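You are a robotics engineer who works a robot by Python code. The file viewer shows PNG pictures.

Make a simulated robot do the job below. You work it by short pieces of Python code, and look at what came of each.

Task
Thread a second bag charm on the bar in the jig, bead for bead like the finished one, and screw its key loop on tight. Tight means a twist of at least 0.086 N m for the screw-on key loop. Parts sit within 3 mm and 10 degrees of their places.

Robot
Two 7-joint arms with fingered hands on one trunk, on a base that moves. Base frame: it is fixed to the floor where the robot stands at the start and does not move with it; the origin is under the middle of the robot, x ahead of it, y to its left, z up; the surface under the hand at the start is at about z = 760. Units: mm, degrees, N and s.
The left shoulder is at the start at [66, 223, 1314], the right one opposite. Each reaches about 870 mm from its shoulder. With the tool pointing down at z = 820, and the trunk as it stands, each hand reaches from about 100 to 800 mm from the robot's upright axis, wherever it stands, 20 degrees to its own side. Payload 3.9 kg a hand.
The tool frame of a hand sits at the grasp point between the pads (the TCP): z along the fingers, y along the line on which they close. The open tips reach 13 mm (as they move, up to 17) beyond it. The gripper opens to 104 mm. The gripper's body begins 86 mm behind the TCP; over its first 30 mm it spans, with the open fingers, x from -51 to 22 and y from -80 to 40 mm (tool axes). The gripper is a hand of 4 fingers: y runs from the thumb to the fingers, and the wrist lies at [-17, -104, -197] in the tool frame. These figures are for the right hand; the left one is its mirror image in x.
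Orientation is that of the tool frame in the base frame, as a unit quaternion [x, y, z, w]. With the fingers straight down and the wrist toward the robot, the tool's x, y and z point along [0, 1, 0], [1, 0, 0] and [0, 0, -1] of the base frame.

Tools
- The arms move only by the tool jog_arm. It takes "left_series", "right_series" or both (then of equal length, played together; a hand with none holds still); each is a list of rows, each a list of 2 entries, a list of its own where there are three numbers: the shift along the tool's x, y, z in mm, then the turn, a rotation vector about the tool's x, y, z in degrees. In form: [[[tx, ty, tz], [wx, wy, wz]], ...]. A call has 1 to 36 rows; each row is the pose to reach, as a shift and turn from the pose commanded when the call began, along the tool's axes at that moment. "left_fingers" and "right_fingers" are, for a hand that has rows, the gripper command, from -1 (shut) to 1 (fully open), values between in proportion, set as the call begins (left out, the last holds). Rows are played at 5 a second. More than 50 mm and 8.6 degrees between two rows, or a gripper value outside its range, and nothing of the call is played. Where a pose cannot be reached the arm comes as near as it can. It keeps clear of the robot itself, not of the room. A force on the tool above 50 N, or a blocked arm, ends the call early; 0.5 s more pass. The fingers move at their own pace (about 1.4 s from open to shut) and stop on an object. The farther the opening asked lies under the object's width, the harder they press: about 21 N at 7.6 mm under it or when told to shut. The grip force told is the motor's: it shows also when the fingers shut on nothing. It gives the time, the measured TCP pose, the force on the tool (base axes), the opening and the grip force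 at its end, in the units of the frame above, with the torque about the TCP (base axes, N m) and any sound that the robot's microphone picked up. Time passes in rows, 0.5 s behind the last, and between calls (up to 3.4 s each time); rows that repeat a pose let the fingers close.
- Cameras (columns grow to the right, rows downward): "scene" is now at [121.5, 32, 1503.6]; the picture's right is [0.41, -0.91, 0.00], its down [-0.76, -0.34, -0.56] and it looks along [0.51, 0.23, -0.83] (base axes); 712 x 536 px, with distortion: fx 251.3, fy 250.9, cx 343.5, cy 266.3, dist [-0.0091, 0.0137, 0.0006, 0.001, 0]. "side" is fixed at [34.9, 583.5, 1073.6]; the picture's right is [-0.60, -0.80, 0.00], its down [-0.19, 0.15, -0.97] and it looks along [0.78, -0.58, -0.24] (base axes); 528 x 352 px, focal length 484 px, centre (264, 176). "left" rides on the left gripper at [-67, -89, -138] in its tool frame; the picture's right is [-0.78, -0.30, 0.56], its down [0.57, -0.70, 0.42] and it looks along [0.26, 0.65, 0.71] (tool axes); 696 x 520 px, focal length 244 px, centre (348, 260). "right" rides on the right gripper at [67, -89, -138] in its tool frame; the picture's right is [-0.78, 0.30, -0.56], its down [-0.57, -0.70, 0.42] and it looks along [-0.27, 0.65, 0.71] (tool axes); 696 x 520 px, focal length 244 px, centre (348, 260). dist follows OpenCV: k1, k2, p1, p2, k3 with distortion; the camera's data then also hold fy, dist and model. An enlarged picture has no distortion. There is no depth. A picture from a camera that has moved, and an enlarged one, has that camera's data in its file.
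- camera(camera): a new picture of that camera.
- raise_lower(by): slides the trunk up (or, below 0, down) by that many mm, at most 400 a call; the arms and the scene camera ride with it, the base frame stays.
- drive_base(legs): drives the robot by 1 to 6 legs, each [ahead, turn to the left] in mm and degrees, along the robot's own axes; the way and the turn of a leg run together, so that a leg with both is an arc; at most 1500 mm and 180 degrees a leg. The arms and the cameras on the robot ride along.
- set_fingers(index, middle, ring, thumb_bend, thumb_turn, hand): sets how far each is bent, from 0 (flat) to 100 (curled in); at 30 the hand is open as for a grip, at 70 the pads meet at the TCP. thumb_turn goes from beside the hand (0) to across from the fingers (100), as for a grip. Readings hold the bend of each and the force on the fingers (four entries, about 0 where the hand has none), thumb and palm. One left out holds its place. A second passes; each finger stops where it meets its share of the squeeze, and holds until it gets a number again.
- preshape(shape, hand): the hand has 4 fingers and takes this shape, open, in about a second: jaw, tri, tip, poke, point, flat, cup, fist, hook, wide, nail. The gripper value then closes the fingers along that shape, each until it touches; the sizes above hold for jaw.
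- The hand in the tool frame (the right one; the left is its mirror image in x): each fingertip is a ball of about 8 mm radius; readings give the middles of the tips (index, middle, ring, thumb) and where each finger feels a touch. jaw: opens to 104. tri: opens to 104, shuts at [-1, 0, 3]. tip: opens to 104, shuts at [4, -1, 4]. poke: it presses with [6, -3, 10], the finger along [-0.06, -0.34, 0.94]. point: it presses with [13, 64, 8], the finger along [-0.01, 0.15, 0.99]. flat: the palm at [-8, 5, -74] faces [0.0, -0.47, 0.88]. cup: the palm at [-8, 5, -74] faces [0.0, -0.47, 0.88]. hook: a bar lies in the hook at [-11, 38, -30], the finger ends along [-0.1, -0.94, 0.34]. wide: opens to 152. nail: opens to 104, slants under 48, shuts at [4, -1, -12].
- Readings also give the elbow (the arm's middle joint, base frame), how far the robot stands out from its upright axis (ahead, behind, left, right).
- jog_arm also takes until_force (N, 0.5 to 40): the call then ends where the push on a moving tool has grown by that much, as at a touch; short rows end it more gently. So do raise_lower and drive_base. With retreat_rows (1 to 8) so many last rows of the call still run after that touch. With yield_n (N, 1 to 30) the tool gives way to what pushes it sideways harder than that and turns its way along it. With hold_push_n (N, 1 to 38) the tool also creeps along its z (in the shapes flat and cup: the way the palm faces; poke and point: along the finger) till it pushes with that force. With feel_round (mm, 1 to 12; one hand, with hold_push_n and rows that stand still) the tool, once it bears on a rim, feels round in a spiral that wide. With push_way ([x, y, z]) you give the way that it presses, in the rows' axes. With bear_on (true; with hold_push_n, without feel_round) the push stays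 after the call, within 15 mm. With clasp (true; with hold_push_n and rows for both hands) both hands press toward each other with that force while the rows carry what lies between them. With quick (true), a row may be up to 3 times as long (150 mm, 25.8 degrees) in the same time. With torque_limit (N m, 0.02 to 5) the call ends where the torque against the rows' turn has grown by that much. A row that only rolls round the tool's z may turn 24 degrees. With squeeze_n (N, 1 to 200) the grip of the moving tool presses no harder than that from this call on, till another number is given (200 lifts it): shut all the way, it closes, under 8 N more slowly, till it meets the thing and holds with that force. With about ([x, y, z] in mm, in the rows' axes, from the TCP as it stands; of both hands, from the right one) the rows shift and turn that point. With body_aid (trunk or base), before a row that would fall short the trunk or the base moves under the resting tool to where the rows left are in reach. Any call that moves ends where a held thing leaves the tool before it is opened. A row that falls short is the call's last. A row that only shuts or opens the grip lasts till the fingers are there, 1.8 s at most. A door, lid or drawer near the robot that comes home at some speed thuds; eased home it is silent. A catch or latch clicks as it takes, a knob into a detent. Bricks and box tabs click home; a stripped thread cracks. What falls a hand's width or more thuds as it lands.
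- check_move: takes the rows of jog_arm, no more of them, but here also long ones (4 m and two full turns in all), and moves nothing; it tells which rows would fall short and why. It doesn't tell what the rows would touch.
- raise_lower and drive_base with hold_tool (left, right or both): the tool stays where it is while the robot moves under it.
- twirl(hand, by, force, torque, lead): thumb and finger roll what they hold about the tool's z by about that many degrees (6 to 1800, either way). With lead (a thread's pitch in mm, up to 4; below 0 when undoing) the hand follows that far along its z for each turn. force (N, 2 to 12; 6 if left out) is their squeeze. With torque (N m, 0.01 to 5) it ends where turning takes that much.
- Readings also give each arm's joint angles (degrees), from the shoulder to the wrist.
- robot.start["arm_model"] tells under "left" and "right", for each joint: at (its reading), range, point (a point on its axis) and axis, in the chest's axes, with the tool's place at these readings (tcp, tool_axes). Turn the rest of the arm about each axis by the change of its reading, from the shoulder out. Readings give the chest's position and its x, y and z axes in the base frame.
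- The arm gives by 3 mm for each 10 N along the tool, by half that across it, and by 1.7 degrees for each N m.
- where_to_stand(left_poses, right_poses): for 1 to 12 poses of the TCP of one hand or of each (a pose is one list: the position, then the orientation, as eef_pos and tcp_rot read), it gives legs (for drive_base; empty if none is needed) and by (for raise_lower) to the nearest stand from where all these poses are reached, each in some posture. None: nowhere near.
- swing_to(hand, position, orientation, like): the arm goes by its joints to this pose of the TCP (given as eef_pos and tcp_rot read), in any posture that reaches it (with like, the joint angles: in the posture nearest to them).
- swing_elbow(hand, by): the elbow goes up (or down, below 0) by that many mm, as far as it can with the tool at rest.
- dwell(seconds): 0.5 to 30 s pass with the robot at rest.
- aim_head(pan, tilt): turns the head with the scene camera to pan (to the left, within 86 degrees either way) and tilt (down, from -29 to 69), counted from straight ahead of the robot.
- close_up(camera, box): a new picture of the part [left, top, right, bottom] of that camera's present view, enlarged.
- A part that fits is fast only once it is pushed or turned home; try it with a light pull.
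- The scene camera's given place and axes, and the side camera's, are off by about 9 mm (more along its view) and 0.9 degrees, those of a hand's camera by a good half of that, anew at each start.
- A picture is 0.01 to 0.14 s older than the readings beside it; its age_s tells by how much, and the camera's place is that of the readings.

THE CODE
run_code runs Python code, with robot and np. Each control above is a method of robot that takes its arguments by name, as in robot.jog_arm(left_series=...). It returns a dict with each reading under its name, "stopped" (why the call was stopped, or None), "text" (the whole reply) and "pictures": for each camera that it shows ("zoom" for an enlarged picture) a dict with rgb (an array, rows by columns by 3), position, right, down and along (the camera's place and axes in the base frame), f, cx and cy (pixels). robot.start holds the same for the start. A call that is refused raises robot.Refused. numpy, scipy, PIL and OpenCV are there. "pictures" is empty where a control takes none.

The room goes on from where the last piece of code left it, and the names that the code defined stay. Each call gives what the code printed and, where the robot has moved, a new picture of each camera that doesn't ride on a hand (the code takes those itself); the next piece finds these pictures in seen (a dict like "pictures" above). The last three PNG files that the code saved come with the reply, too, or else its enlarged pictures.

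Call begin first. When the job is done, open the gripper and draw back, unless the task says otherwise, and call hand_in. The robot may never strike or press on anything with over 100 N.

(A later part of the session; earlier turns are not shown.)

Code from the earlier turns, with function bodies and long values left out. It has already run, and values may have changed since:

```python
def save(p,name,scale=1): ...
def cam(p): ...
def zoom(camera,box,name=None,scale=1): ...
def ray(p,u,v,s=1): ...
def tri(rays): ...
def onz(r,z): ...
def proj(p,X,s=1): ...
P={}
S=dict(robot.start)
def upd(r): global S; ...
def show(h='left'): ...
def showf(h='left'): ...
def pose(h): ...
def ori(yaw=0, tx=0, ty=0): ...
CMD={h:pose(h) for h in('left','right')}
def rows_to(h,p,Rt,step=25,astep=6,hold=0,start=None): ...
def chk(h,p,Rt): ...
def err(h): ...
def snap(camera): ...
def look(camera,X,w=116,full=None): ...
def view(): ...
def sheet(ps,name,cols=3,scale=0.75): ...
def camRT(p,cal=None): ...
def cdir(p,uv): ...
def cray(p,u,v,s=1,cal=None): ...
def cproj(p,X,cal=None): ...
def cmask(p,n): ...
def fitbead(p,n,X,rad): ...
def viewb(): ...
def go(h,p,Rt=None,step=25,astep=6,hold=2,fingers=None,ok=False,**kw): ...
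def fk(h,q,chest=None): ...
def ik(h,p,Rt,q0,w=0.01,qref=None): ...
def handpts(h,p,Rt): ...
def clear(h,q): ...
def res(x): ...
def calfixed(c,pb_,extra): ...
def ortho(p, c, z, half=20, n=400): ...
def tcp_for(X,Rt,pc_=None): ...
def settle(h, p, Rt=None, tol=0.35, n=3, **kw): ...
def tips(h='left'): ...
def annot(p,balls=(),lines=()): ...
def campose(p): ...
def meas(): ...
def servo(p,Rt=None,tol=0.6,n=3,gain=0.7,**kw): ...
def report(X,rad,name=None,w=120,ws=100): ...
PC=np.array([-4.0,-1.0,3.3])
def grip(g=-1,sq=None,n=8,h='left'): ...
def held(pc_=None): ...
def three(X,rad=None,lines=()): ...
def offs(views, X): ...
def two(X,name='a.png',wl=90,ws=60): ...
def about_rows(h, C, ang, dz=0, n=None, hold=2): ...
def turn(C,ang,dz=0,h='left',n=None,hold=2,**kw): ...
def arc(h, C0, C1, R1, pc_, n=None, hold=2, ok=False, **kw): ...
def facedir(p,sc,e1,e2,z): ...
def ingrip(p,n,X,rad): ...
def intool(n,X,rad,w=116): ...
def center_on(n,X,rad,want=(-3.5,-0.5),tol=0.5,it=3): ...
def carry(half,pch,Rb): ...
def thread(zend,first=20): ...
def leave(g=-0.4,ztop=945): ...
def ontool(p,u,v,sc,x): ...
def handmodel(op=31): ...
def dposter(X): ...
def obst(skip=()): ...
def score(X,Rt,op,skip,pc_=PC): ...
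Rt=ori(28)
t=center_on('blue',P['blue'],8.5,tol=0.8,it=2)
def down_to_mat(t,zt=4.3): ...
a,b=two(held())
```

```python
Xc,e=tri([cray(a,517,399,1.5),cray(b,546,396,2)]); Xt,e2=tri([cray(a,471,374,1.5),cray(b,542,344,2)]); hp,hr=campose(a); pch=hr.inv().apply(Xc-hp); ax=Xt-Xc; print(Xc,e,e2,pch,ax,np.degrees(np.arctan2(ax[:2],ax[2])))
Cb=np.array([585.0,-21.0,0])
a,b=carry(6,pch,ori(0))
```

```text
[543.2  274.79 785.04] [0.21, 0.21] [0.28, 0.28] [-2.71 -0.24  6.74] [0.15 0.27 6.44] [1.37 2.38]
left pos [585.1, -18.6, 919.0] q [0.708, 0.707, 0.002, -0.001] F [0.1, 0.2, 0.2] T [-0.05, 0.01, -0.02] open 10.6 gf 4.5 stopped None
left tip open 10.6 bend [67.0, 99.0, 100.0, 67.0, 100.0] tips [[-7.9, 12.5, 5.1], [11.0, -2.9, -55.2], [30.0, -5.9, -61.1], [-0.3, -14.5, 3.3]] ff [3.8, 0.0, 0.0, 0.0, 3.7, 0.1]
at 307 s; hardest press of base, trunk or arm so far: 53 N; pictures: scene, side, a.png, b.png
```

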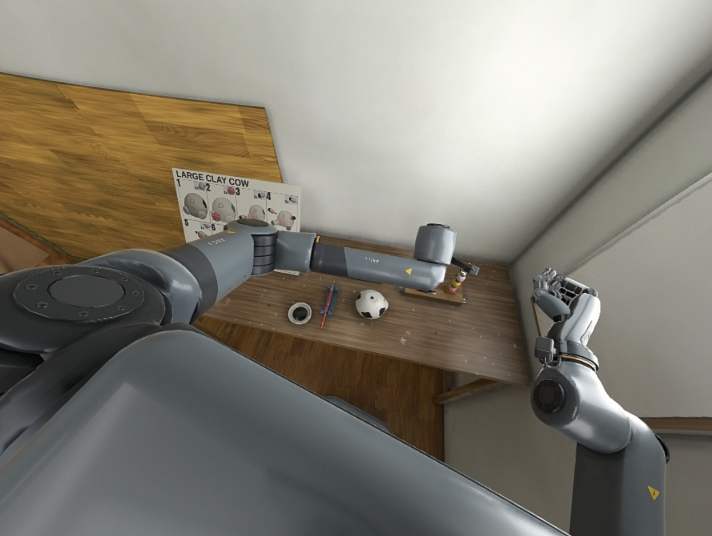

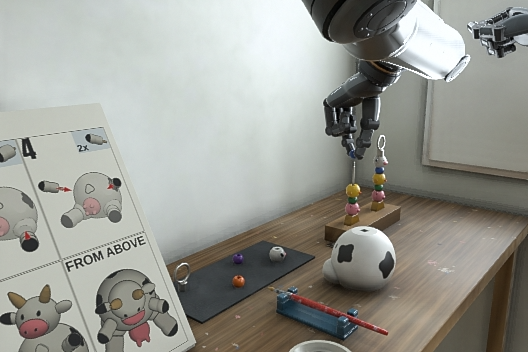

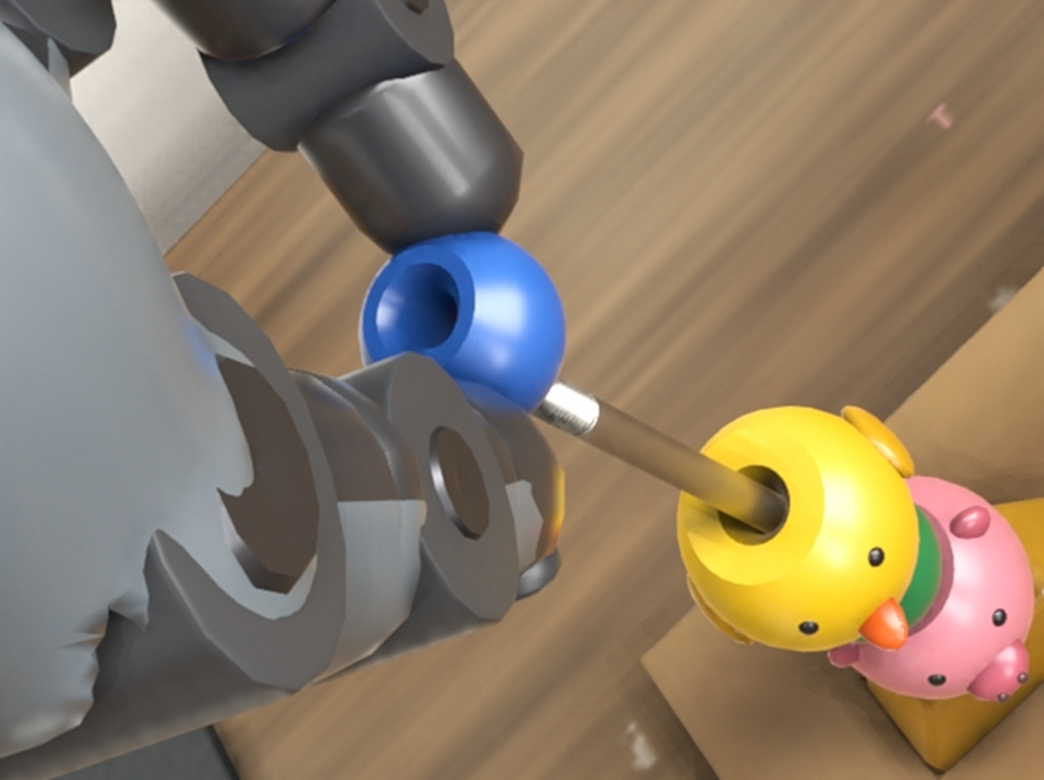

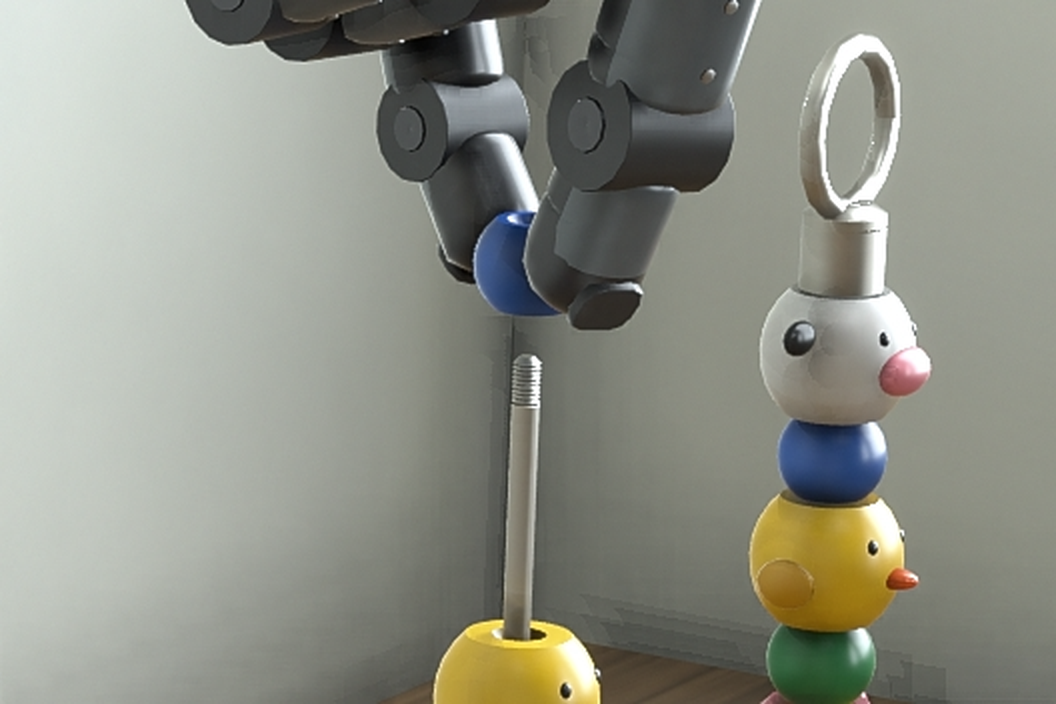

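```python
d=offs([(a,1.5,(583,413),(745,501),[(417,307),(463,333)]),(b,2,(528,358),(517,635),[(534,263)])],held()); print(d)
go('left',CMD['left'][0]+d+[0,0,-2.5],hold=3)
r=thread(874,first=18)
a,b=two(held())
```

```text
left n [-0.58  0.82  0.01] off [-1.11 -1.04]
side n [0.74 0.67 0.  ] off [-0.31]
[-0.47  0.99  0.  ]
left pos [584.2, -17.6, 898.5] q [0.708, 0.707, 0.002, -0.001] F [0.3, -0.7, -0.8] T [-0.04, -0.01, 0.06] open 9.4 gf 4.2 stopped None
[-0.39, -0.03, -0.12]
left pos [583.9, -17.1, 874.9] q [0.708, 0.707, 0.002, -0.001] F [0.3, 0.4, 0.8] T [-0.01, 0.02, 0.01] open 9.1 gf 4.4 stopped None
left tip open 9.1 bend [66.0, 99.0, 100.0, 67.0, 100.0] tips [[-8.2, 11.3, 3.9], [11.0, -2.9, -55.2], [30.0, -5.9, -61.1], [-1.0, -13.9, 2.9]] ff [3.7, 0.0, 0.0, 0.0, 3.7, 0.1]
[0.15, 0.39, 0.03] [583.01 -16.63 874.37]
at 314 s; hardest press of base, trunk or arm so far: 53 N; pictures: scene, side, a.png, b.png
```

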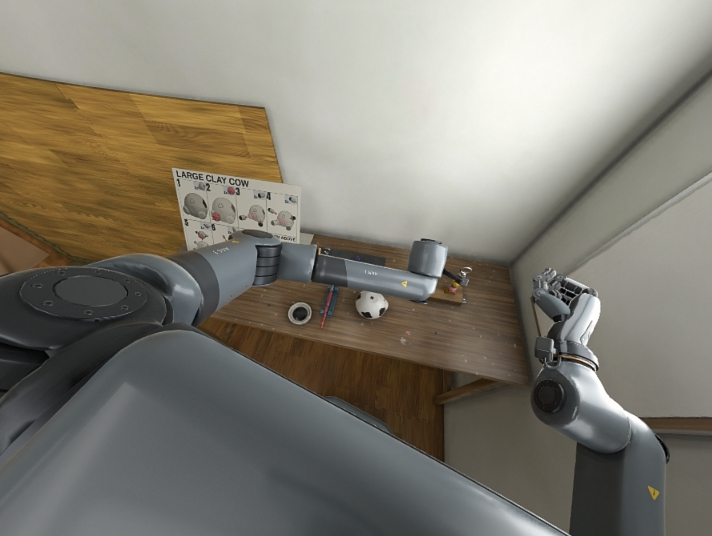

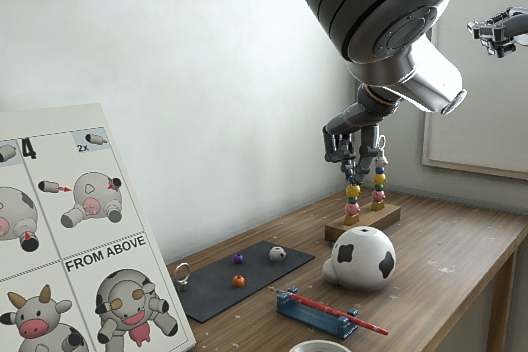

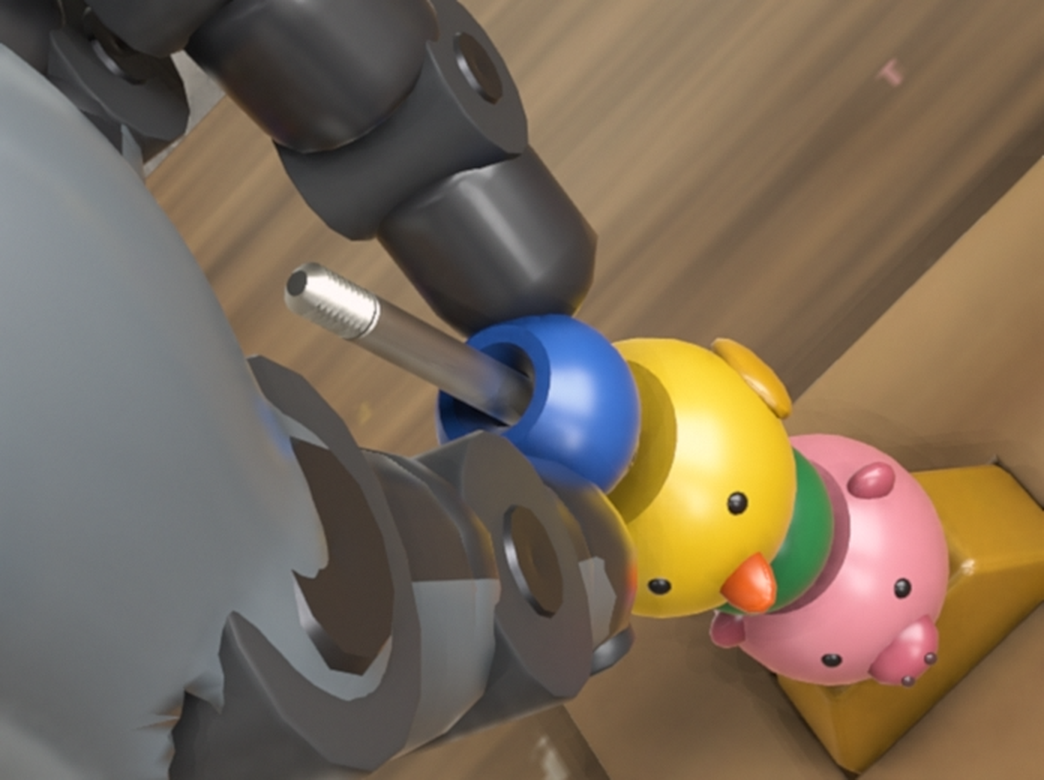

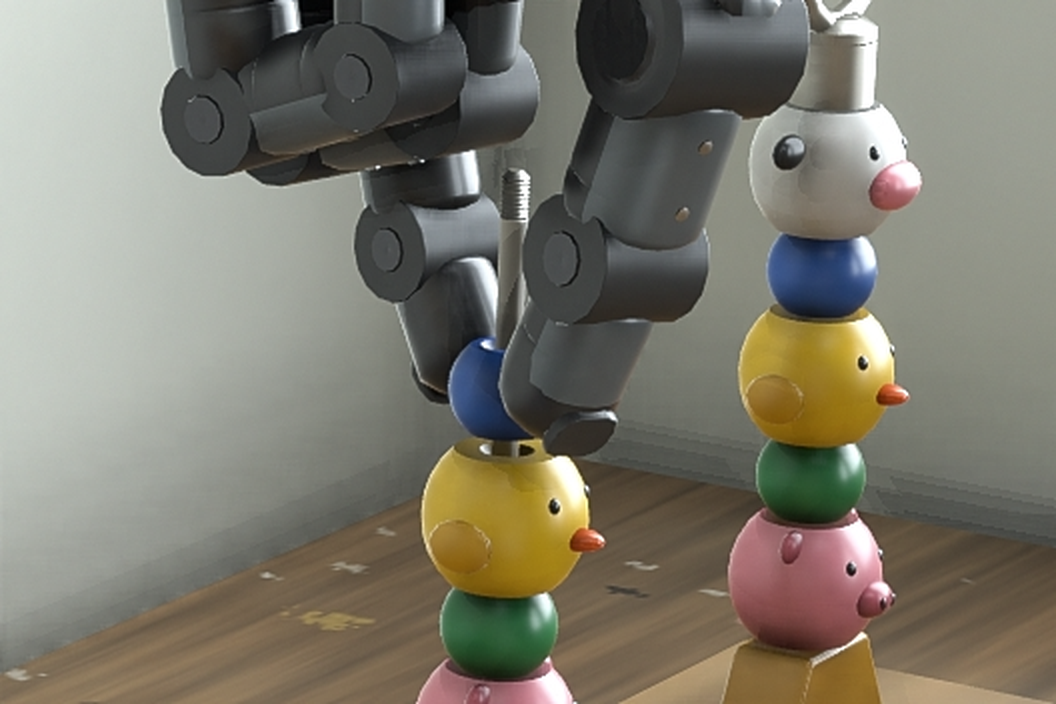

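```python
go('left',CMD['left'][0]+[0,0,-1.5],hold=2)
leave(-0.42,950)
Rt=ori(54)
go('left',tcp_for(P['cow']+[0,10,172],Rt),Rt,fingers=-0.29,step=20)
go('left',tcp_for(P['cow']+[0,0,60],Rt),Rt,step=12,until_force=4); go('left',tcp_for(P['cow']+[0,0,24],Rt),Rt,step=4,until_force=3); show(); showf()
print(intool('cow',P['cow'],12))
a,b=report(P['cow'],12)
```

```text
left tip open 27.2 bend [58.0, 93.0, 95.0, 60.0, 100.0] tips [[-9.3, 22.2, 4.7], [10.5, -4.4, -46.0], [30.3, -7.7, -54.5], [0.3, -23.9, 2.8]] ff [0.0, 0.0, 0.1, 0.0, 0.1, 0.0]
left pos [584.8, -14.7, 948.9] q [0.708, 0.707, 0.003, -0.001] F [0.4, -0.1, 0.1] T [0.01, 0.0, 0.01] open 27.2 gf 0.0 stopped None
left pos [578.3, 153.6, 803.1] q [0.311, 0.951, 0.0, 0.0] F [0.7, 0.0, -0.9] T [0.03, 0.02, 0.0] open 33.1 gf 0.0 stopped None
left tip open 33.1 bend [56.0, 93.0, 95.0, 57.0, 100.0] tips [[-8.5, 24.9, 5.2], [10.5, -4.4, -46.0], [30.3, -7.7, -54.5], [-0.2, -26.8, 3.0]] ff [0.0, 0.0, 0.0, 0.0, 0.1, 0.0]
(array([-4.65, -0.91, 27.77]), array([580.16, 151.69, 775.8 ]), 0.6755725190839694)
at 332 s; hardest press of base, trunk or arm so far: 53 N; pictures: scene, side, a.png, b.png
```

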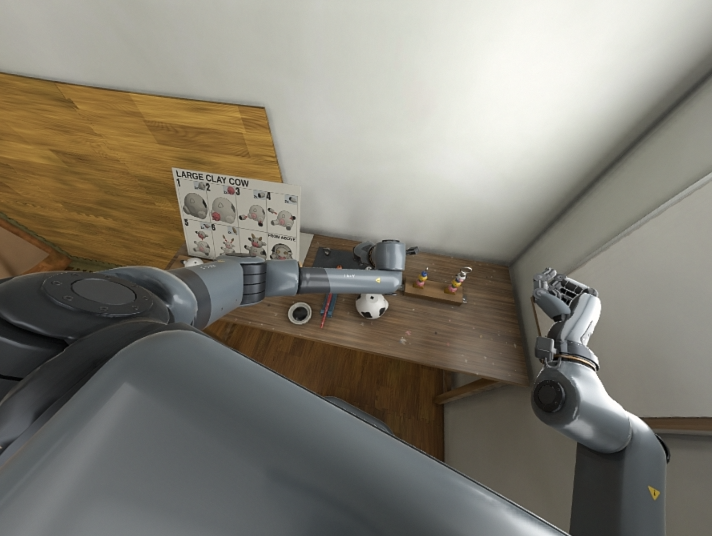

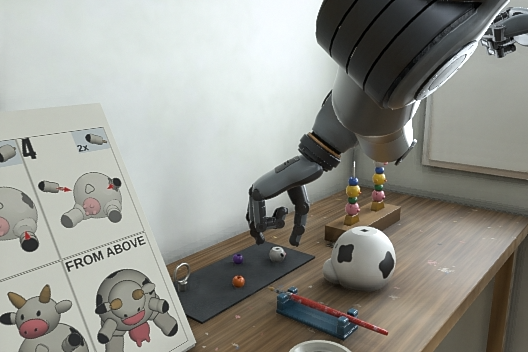

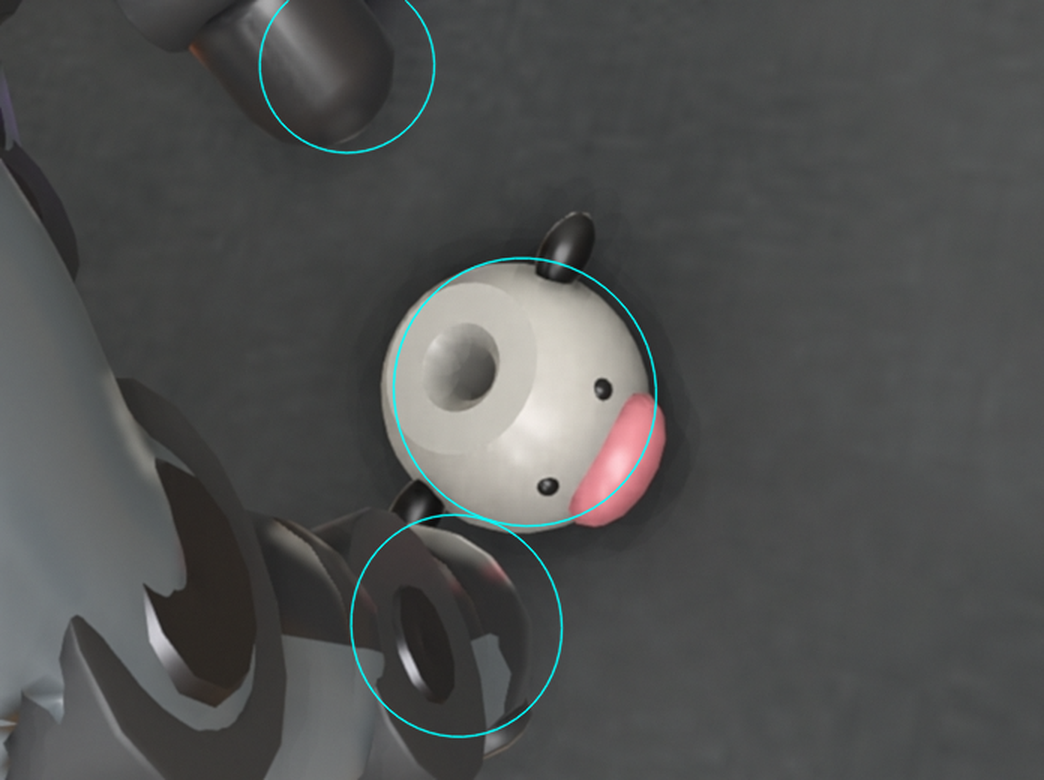

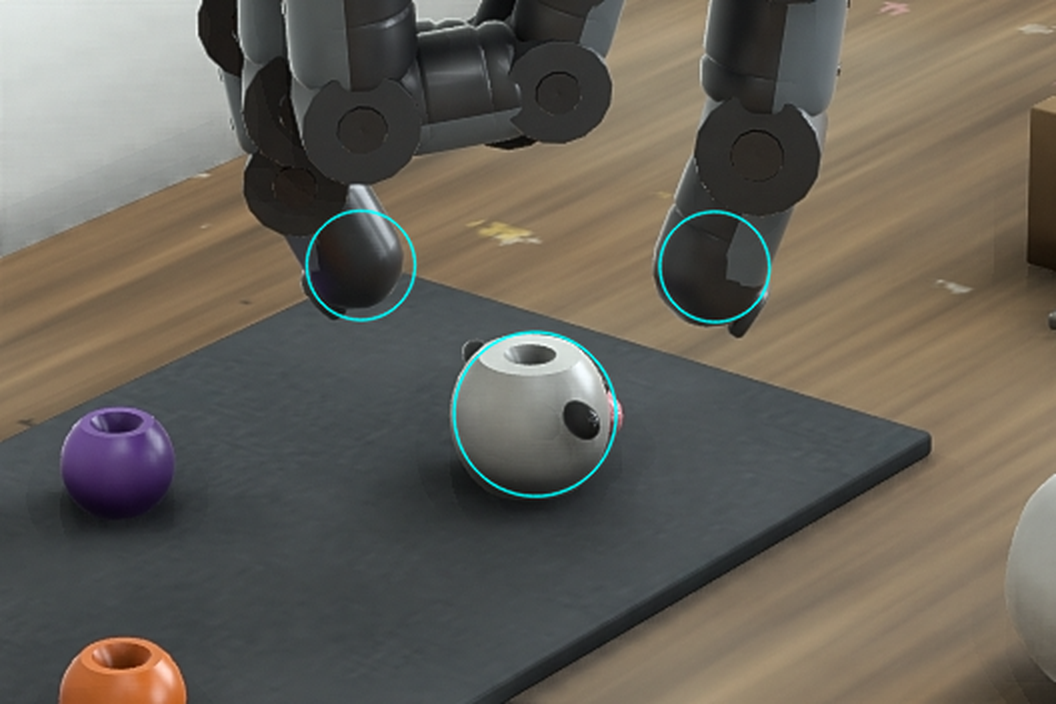

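```python
print(facedir(a,1.5,(602,388),(548,486),778.5))
Rt=ori(50)
arc('left',None,CMD['left'][0]+CMD['left'][1].apply(PC)+[0.5,-0.5,-14],Rt,PC,until_force=2.5,n=7)
t=center_on('cow',P['cow'],12,want=(-3.7,-0.8),tol=0.8,it=2)
down_to_mat(t,2.6); print(intool('cow',P['cow'],12))
a,b=report(P['cow'],12)
```

```text
(np.float64(265.5132000863143), np.float64(85.51320008631436), np.float64(9.7), array([579.31, 142.28, 778.5 ]))
in tool [-4.6  -1.04 12.63] 0.62
in tool [-4.6  -1.01 12.79] 0.61
in tool [-3.91 -1.05 12.02] 0.64
left pos [579.7, 153.7, 781.4] q [0.341, 0.94, -0.001, -0.002] F [0.2, 0.4, 0.6] T [0.01, -0.01, 0.0] open 33.1 gf 0.0 stopped None
left tip open 33.1 bend [56.0, 93.0, 95.0, 57.0, 100.0] tips [[-8.5, 24.9, 5.2], [10.5, -4.4, -46.0], [30.3, -7.7, -54.5], [-0.2, -26.8, 3.0]] ff [0.0, 0.0, 0.1, 0.0, 0.1, 0.1]
[0.06, 0.05, 0.01] [577.86 154.37 780.15]
(array([-2.75,  0.24,  4.34]), array([580.1 , 152.79, 775.8 ]), 0.42857142857142855)
at 340 s; hardest press of base, trunk or arm so far: 53 N; pictures: scene, side, a.png, b.png
```

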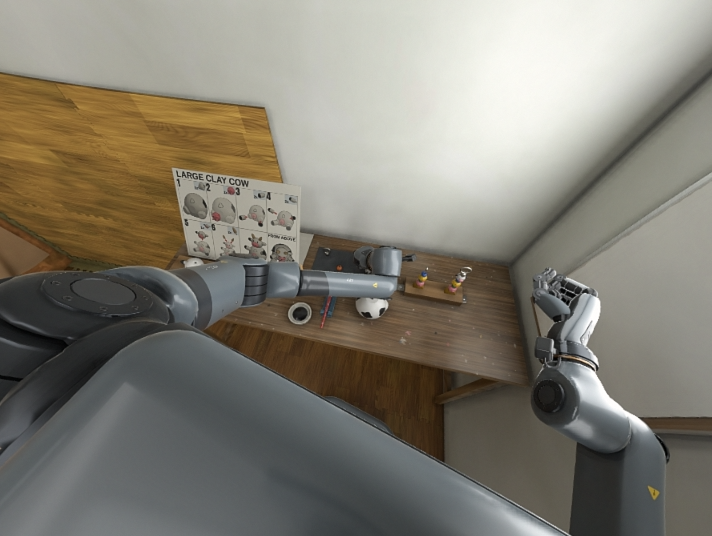

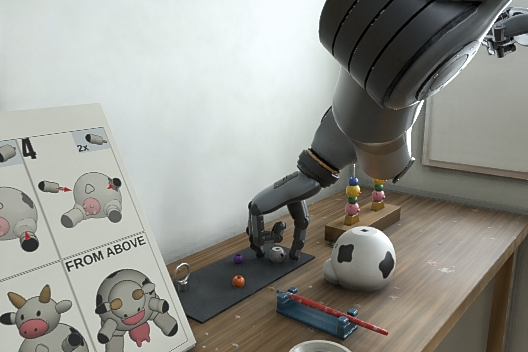

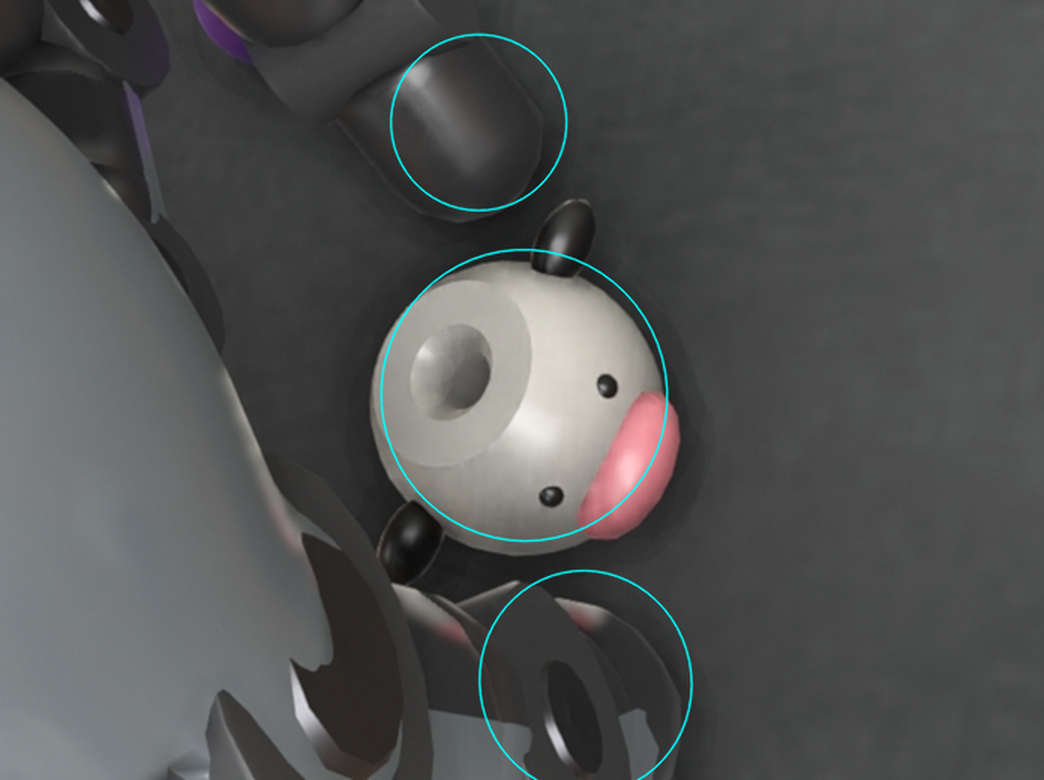

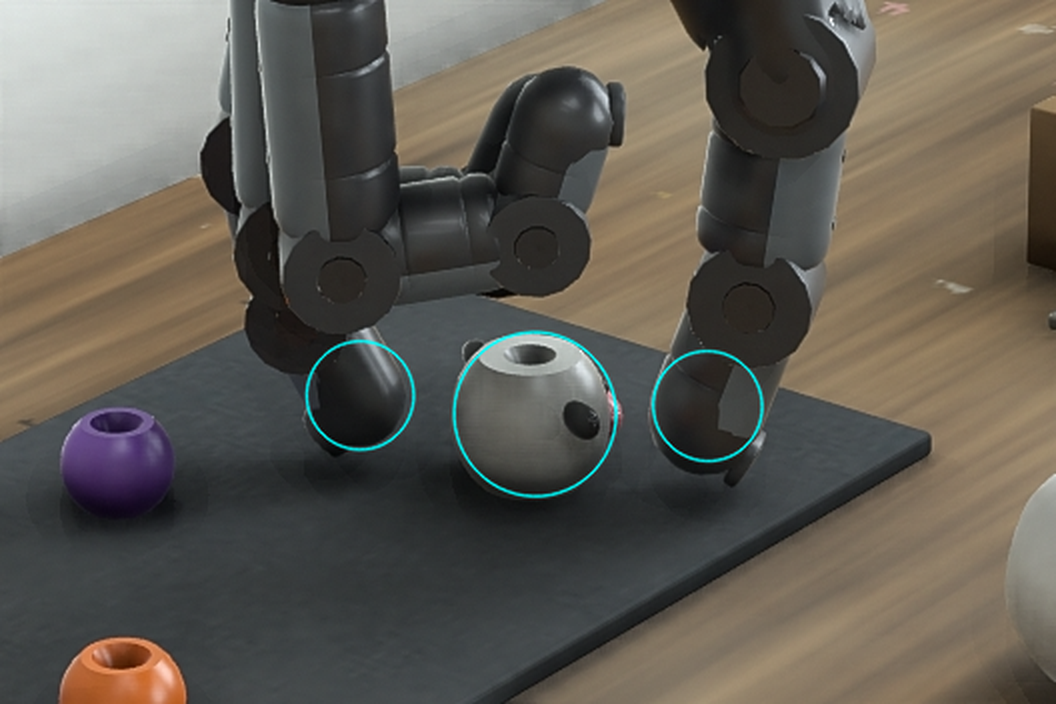

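```python
go('left',CMD['left'][0]+[0,0,-1.5],hold=4); print(S.get('left_mean force'),S['left_finger forces'],meas()[0])
r=grip(-1,4.5,10); show(); showf(); print(S.get('left_mean force'))
go('left',CMD['left'][0]+[0,0,12],step=3,hold=6); showf()
a,b=two(held())
```

```text
[0.04, 0.01, -0.15] [0.0, 0.0, 0.0, 0.0, 0.0, 0.1] [578.36 152.55 779.5 ]
left pos [578.8, 153.3, 778.1] q [0.341, 0.94, -0.001, -0.002] F [-0.2, -0.3, 0.3] T [0.0, 0.0, 0.01] open 19.5 gf 4.4 stopped None
left tip open 19.5 bend [64.0, 99.0, 100.0, 62.0, 100.0] tips [[-9.1, 15.8, 4.7], [11.0, -3.3, -53.8], [30.5, -6.1, -60.5], [0.7, -18.7, 2.5]] ff [5.1, 0.0, 0.1, 0.0, 5.1, 0.1]
[-0.04, 0.19, 0.07]
left tip open 17.8 bend [64.0, 99.0, 100.0, 63.0, 100.0] tips [[-9.1, 15.8, 4.7], [11.0, -3.3, -53.8], [30.1, -5.7, -62.1], [0.1, -19.1, 2.6]] ff [4.9, 0.0, 0.0, 0.0, 4.7, 0.1]
at 346 s; hardest press of base, trunk or arm so far: 53 N; pictures: scene, side, a.png, b.png
```

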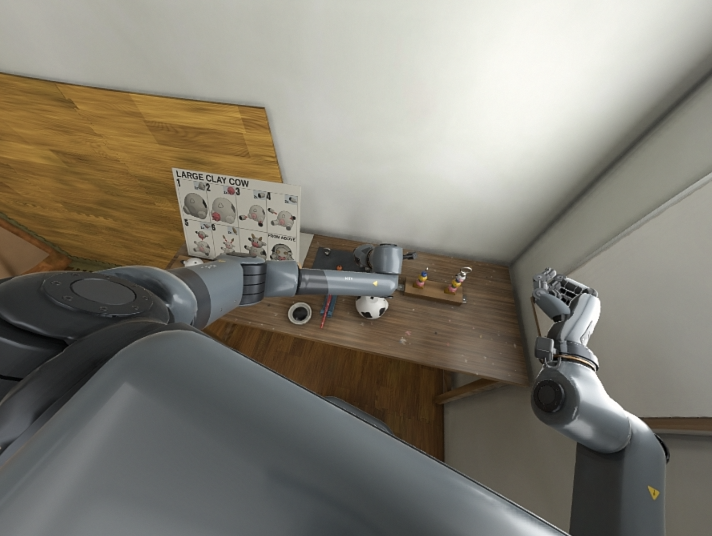

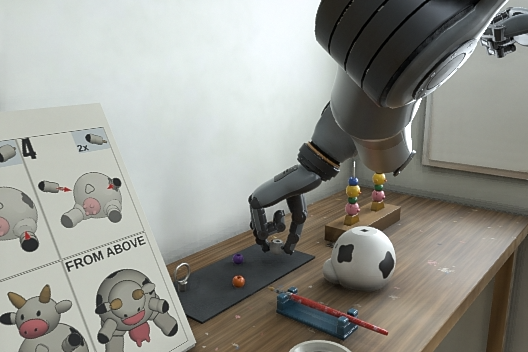

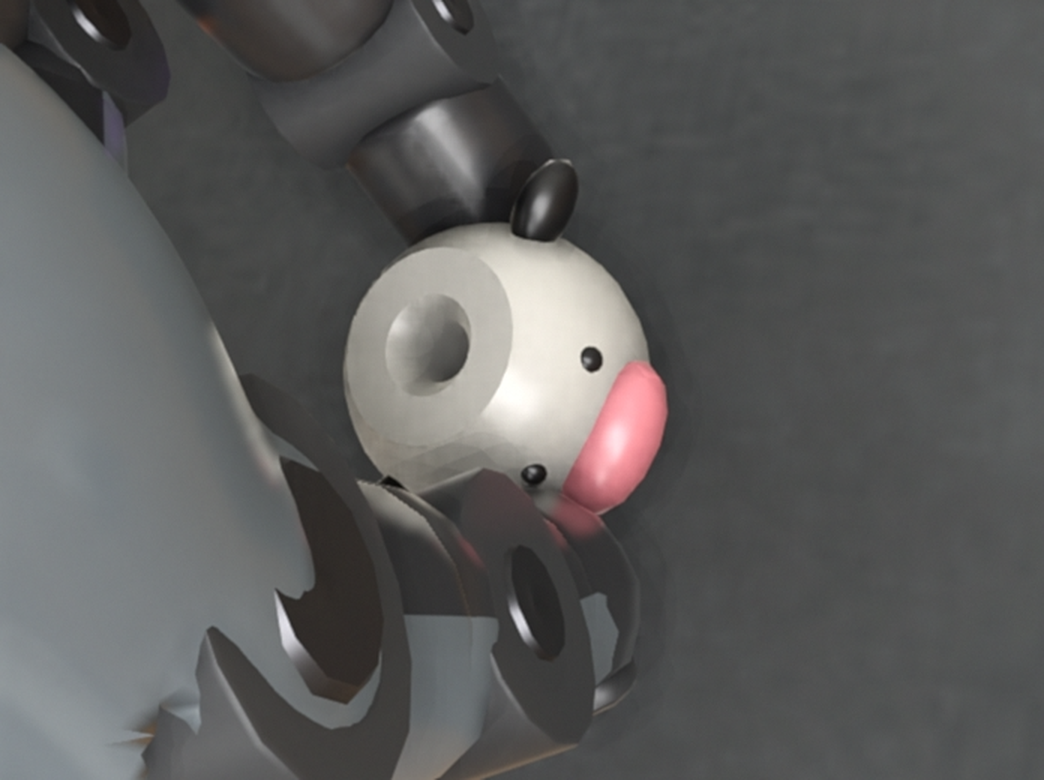

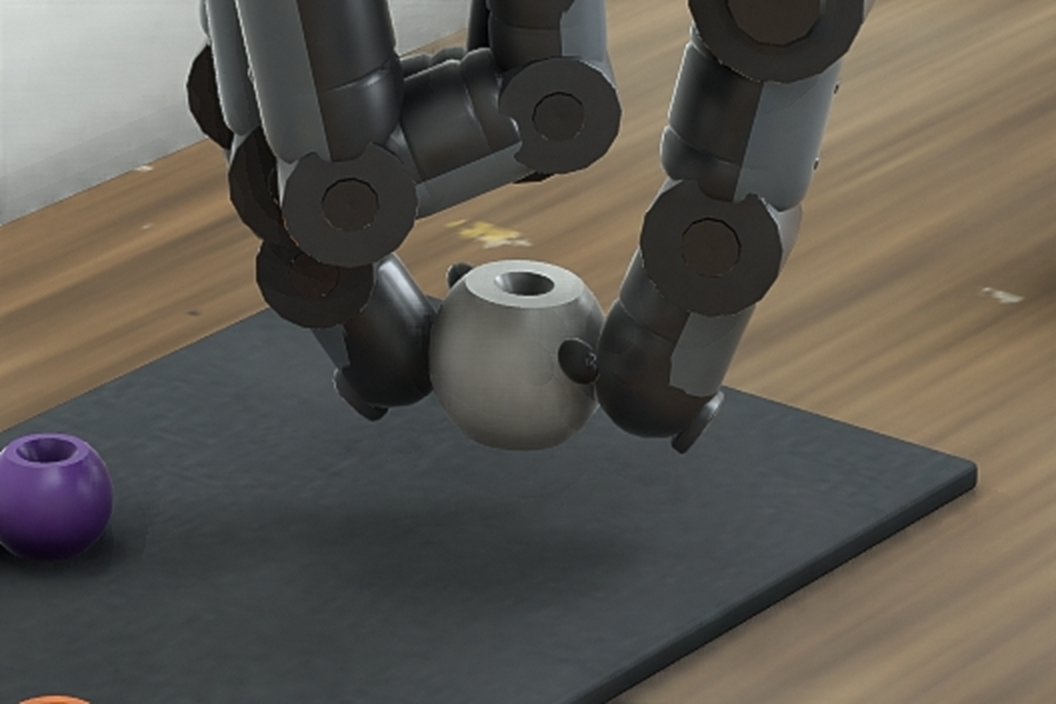

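```python
Xc,e=tri([cray(a,499,376,1.5),cray(b,521,355,2)]); Xt,e2=tri([cray(a,428,344,1.5),cray(b,523,284,2)]); hp,hr=campose(a); pch=hr.inv().apply(Xc-hp); ax=Xt-Xc; print(Xc,e,e2,pch,ax,np.degrees(np.arctan2(ax[:2],ax[2])),hr.inv().apply(ax))
print(facedir(a,1.5,(591,358),(533,474),Xc[2]+2.7))
Cb=np.array([585.0,-20.3,0])
a,b=carry(10,pch,ori(-15))
```

```text
[581.05 151.11 787.67] [0.09, 0.09] [0.07, 0.07] [-3.53 -1.16  1.97] [-0.34 -0.07  9.9 ] [-1.94 -0.4 ] [ 0.25 -0.3  -9.9 ]
(np.float64(265.0728465293256), np.float64(85.07284652932563), np.float64(9.8), array([579.84, 141.89, 790.37]))
left pos [587.3, -16.8, 918.7] q [0.793, 0.609, -0.002, 0.0] F [-0.2, 0.6, 0.1] T [0.01, -0.04, 0.01] open 18.1 gf 4.3 stopped None
left tip open 18.1 bend [64.0, 99.0, 100.0, 63.0, 100.0] tips [[-9.1, 15.8, 4.7], [11.0, -3.3, -53.8], [30.1, -5.7, -62.1], [0.1, -19.1, 2.6]] ff [4.8, 0.0, 0.1, 0.0, 4.6, 0.1]
at 353 s; hardest press of base, trunk or arm so far: 53 N; pictures: scene, side, a.png, b.png
```

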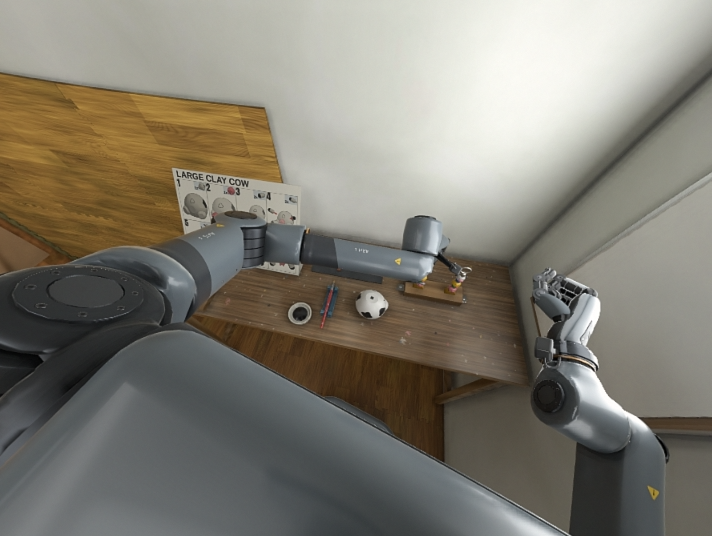

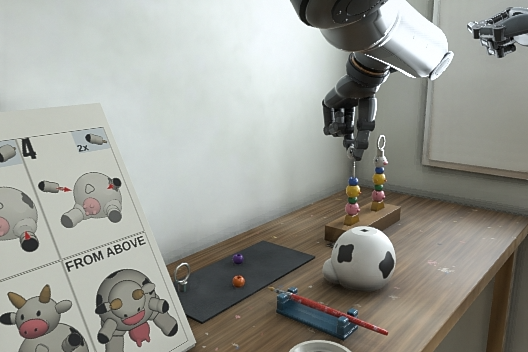

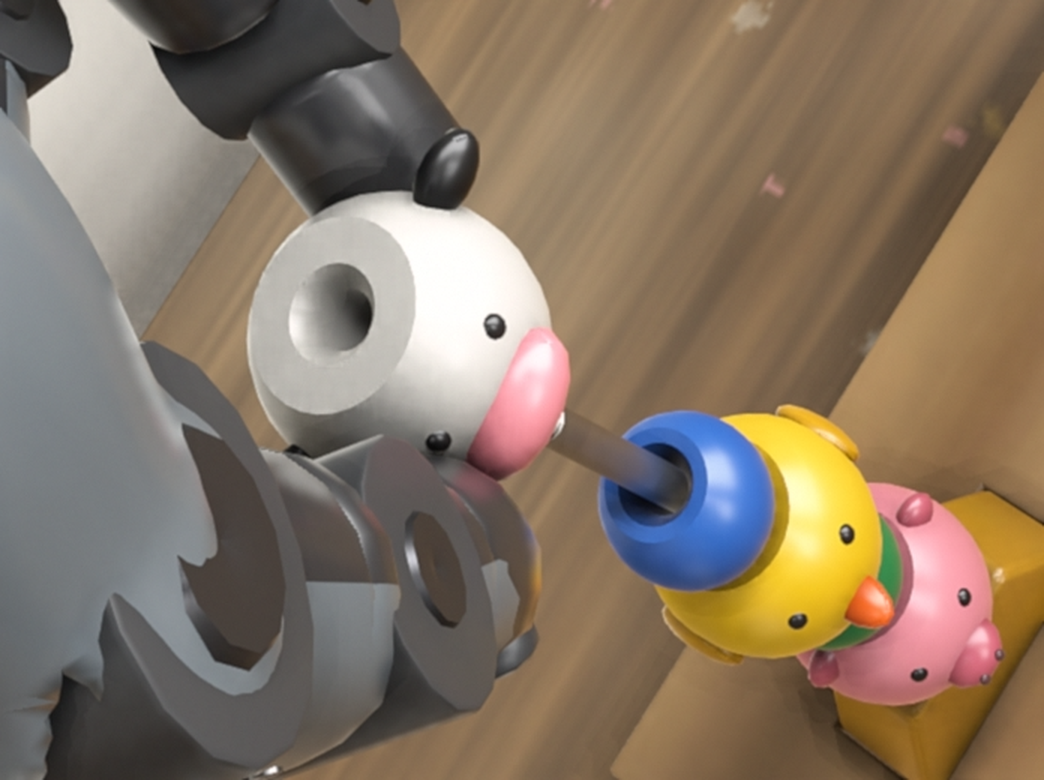

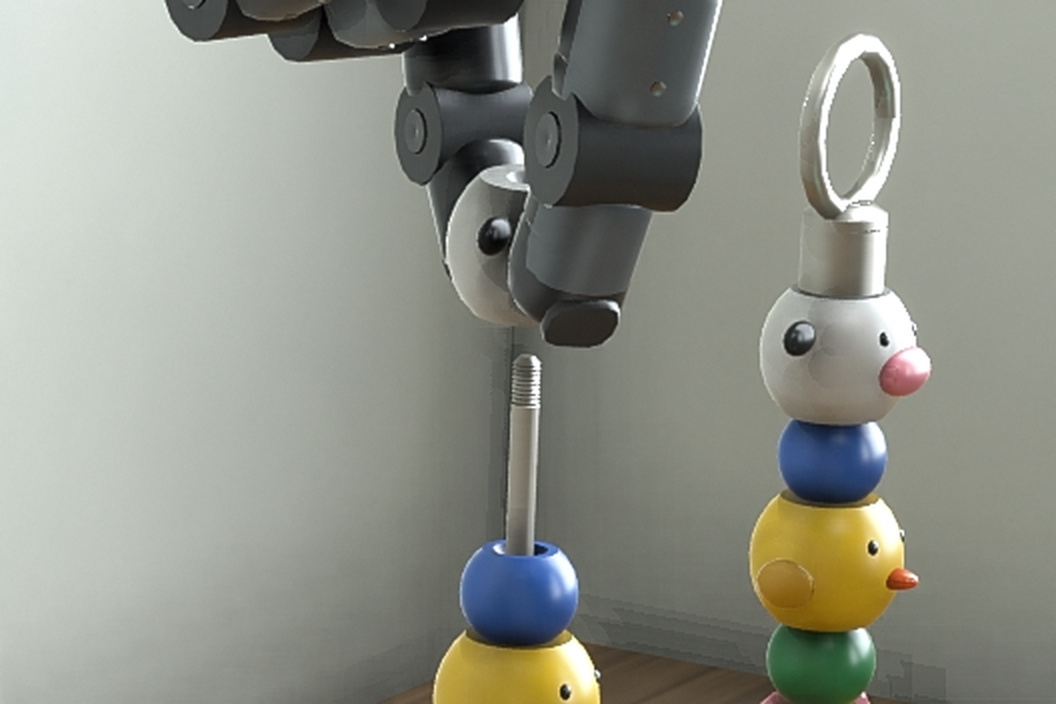

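```python
d=offs([(a,1.5,(562,431),(655,481),[(331,313),(401,345)]),(b,2,(527,358),(520,550),[(531,245)])],held()); print(d)
fd=facedir(a,1.5,(494,325),(438,440),919.5); print(fd)
go('left',CMD['left'][0]+d*0.9+[0,0,-2],hold=3)
r=go('left',CMD['left'][0]+[0,0,-14],step=1.3,until_force=2.5,ok=True,hold=3); show(); print(S.get('left_mean force'))
if not r['stopped']:
    r=go('left',CMD['left'][0]+[0,0,-11],step=1.5,until_force=2.5,ok=True,hold=3); show(); showf(); print(S.get('left_mean force'))
if not r['stopped']:
    C=CMD['left'][0]+CMD['left'][1].apply(pch); f0=min(fd[:2],key=lambda x:abs(x-193))
    r=turn(C,193.3-f0,-4,n=5,until_force=3,hold=3); show(); print(S.get('left_mean force'),meas()[0])
a,b=two(held())
```

```text
left n [-0.34  0.94  0.01] off [0.44 0.04]
side n [ 0.74  0.67 -0.  ] off [0.02]
[ 0.15 -0.2   0.  ]
(np.float64(200.9999344185904), np.float64(20.999934418590414), np.float64(9.7), array([576.4 , -21.06, 919.5 ]))
left pos [585.2, -16.7, 900.5] q [0.793, 0.609, -0.002, 0.0] F [-0.6, 0.7, -0.1] T [0.01, 0.01, 0.0] open 18.1 gf 4.1 stopped None
[0.08, 0.29, -0.67]
left pos [586.8, -16.4, 890.9] q [0.793, 0.609, -0.002, 0.0] F [0.5, 1.0, -0.2] T [0.02, -0.06, 0.01] open 18.1 gf 4.8 stopped None
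left tip open 18.1 bend [64.0, 99.0, 100.0, 63.0, 100.0] tips [[-9.1, 15.8, 4.7], [11.0, -3.3, -53.8], [30.1, -5.7, -62.1], [0.1, -19.1, 2.6]] ff [4.7, 0.1, 0.1, 0.1, 4.6, 0.1]
[0.13, 0.28, -0.02]
left pos [587.8, -17.1, 887.2] q [0.832, 0.555, 0.0, -0.003] F [-0.1, 0.3, -0.3] T [-0.02, 0.0, 0.01] open 18.1 gf 4.9 stopped None
[0.35, 0.04, -0.65] [585.69 -16.75 887.11]
at 361 s; hardest press of base, trunk or arm so far: 53 N; pictures: scene, side, a.png, b.png
```

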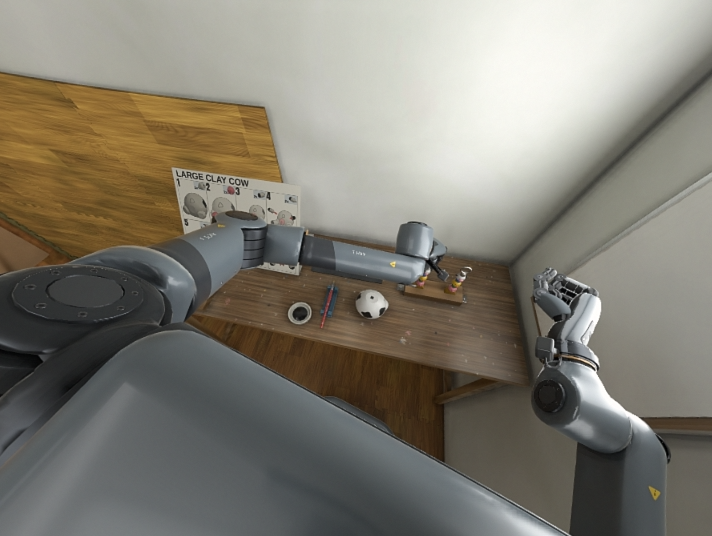

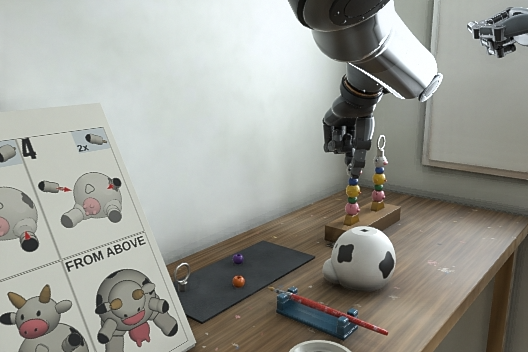

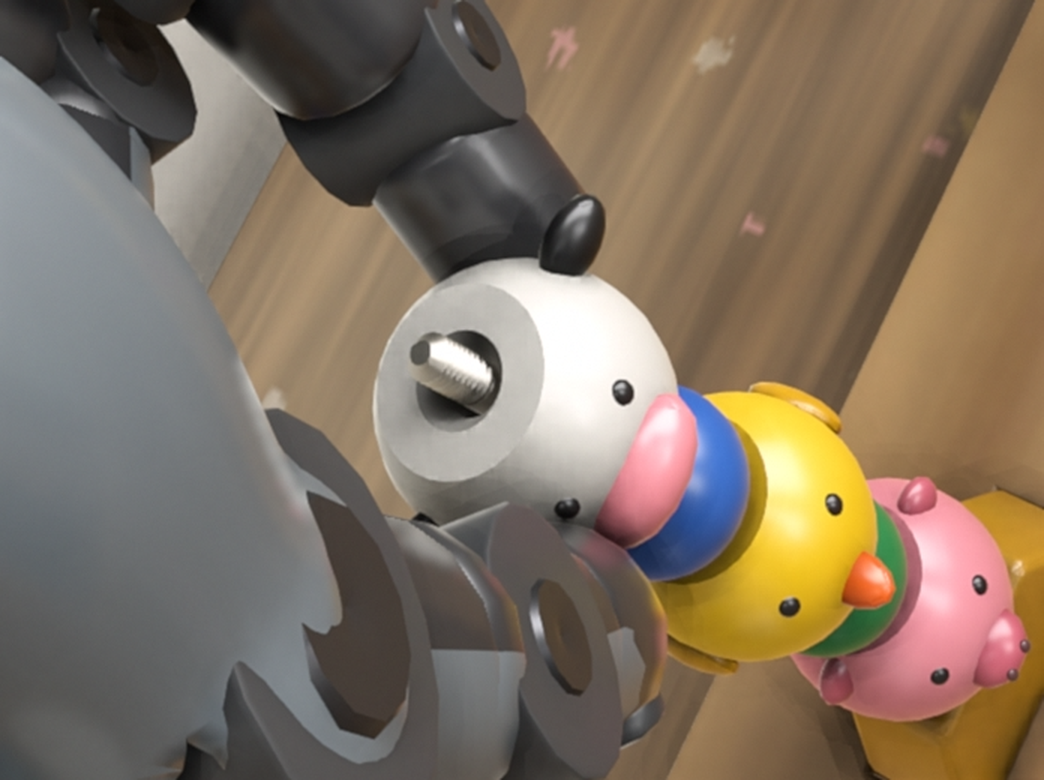

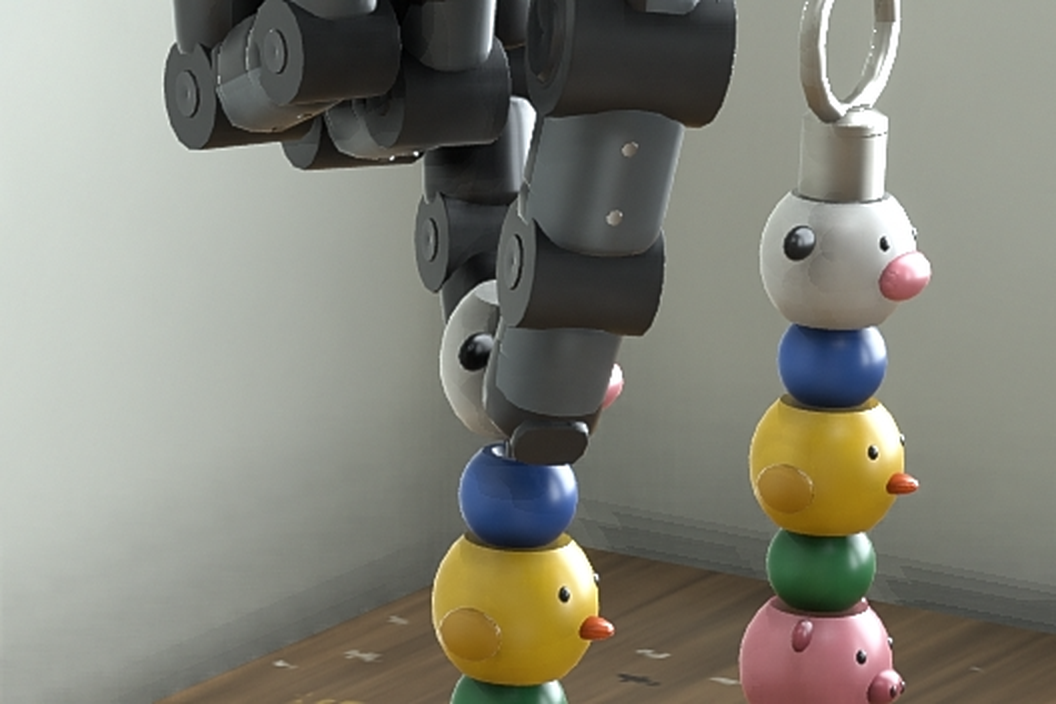

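```python
r=go('left',CMD['left'][0]+[0,0,-3],step=0.8,until_force=2,ok=True,hold=3); print(S.get('left_mean force'))
r=grip(-0.26,None,6); showf()
go('left',CMD['left'][0]+[0,0,30],step=4,until_force=3)
a=look('left',np.array([585,-19.4,860]),130); save(a,'a.png',1.5)
go('left',CMD['left'][0]+[0,0,40],step=8)
go('left',[570,200,950],ori(10),step=20)
b=look('side',np.array([596,-68,865]),135); save(b,'b.png',2); c=look('scene',np.array([596,-68,860]),80); save(c,'c.png',1.5)
```

```text
[-0.16, 0.36, 0.17]
left tip open 37.4 bend [56.0, 93.0, 95.0, 57.0, 100.0] tips [[-8.6, 26.1, 3.7], [10.6, -3.6, -46.8], [30.6, -6.6, -54.4], [-0.5, -27.9, 3.1]] ff [0.0, 0.1, 0.0, 0.0, 0.1, 0.0]
at 371 s; hardest press of base, trunk or arm so far: 53 N; pictures: scene, side, a.png, b.png, c.png
```

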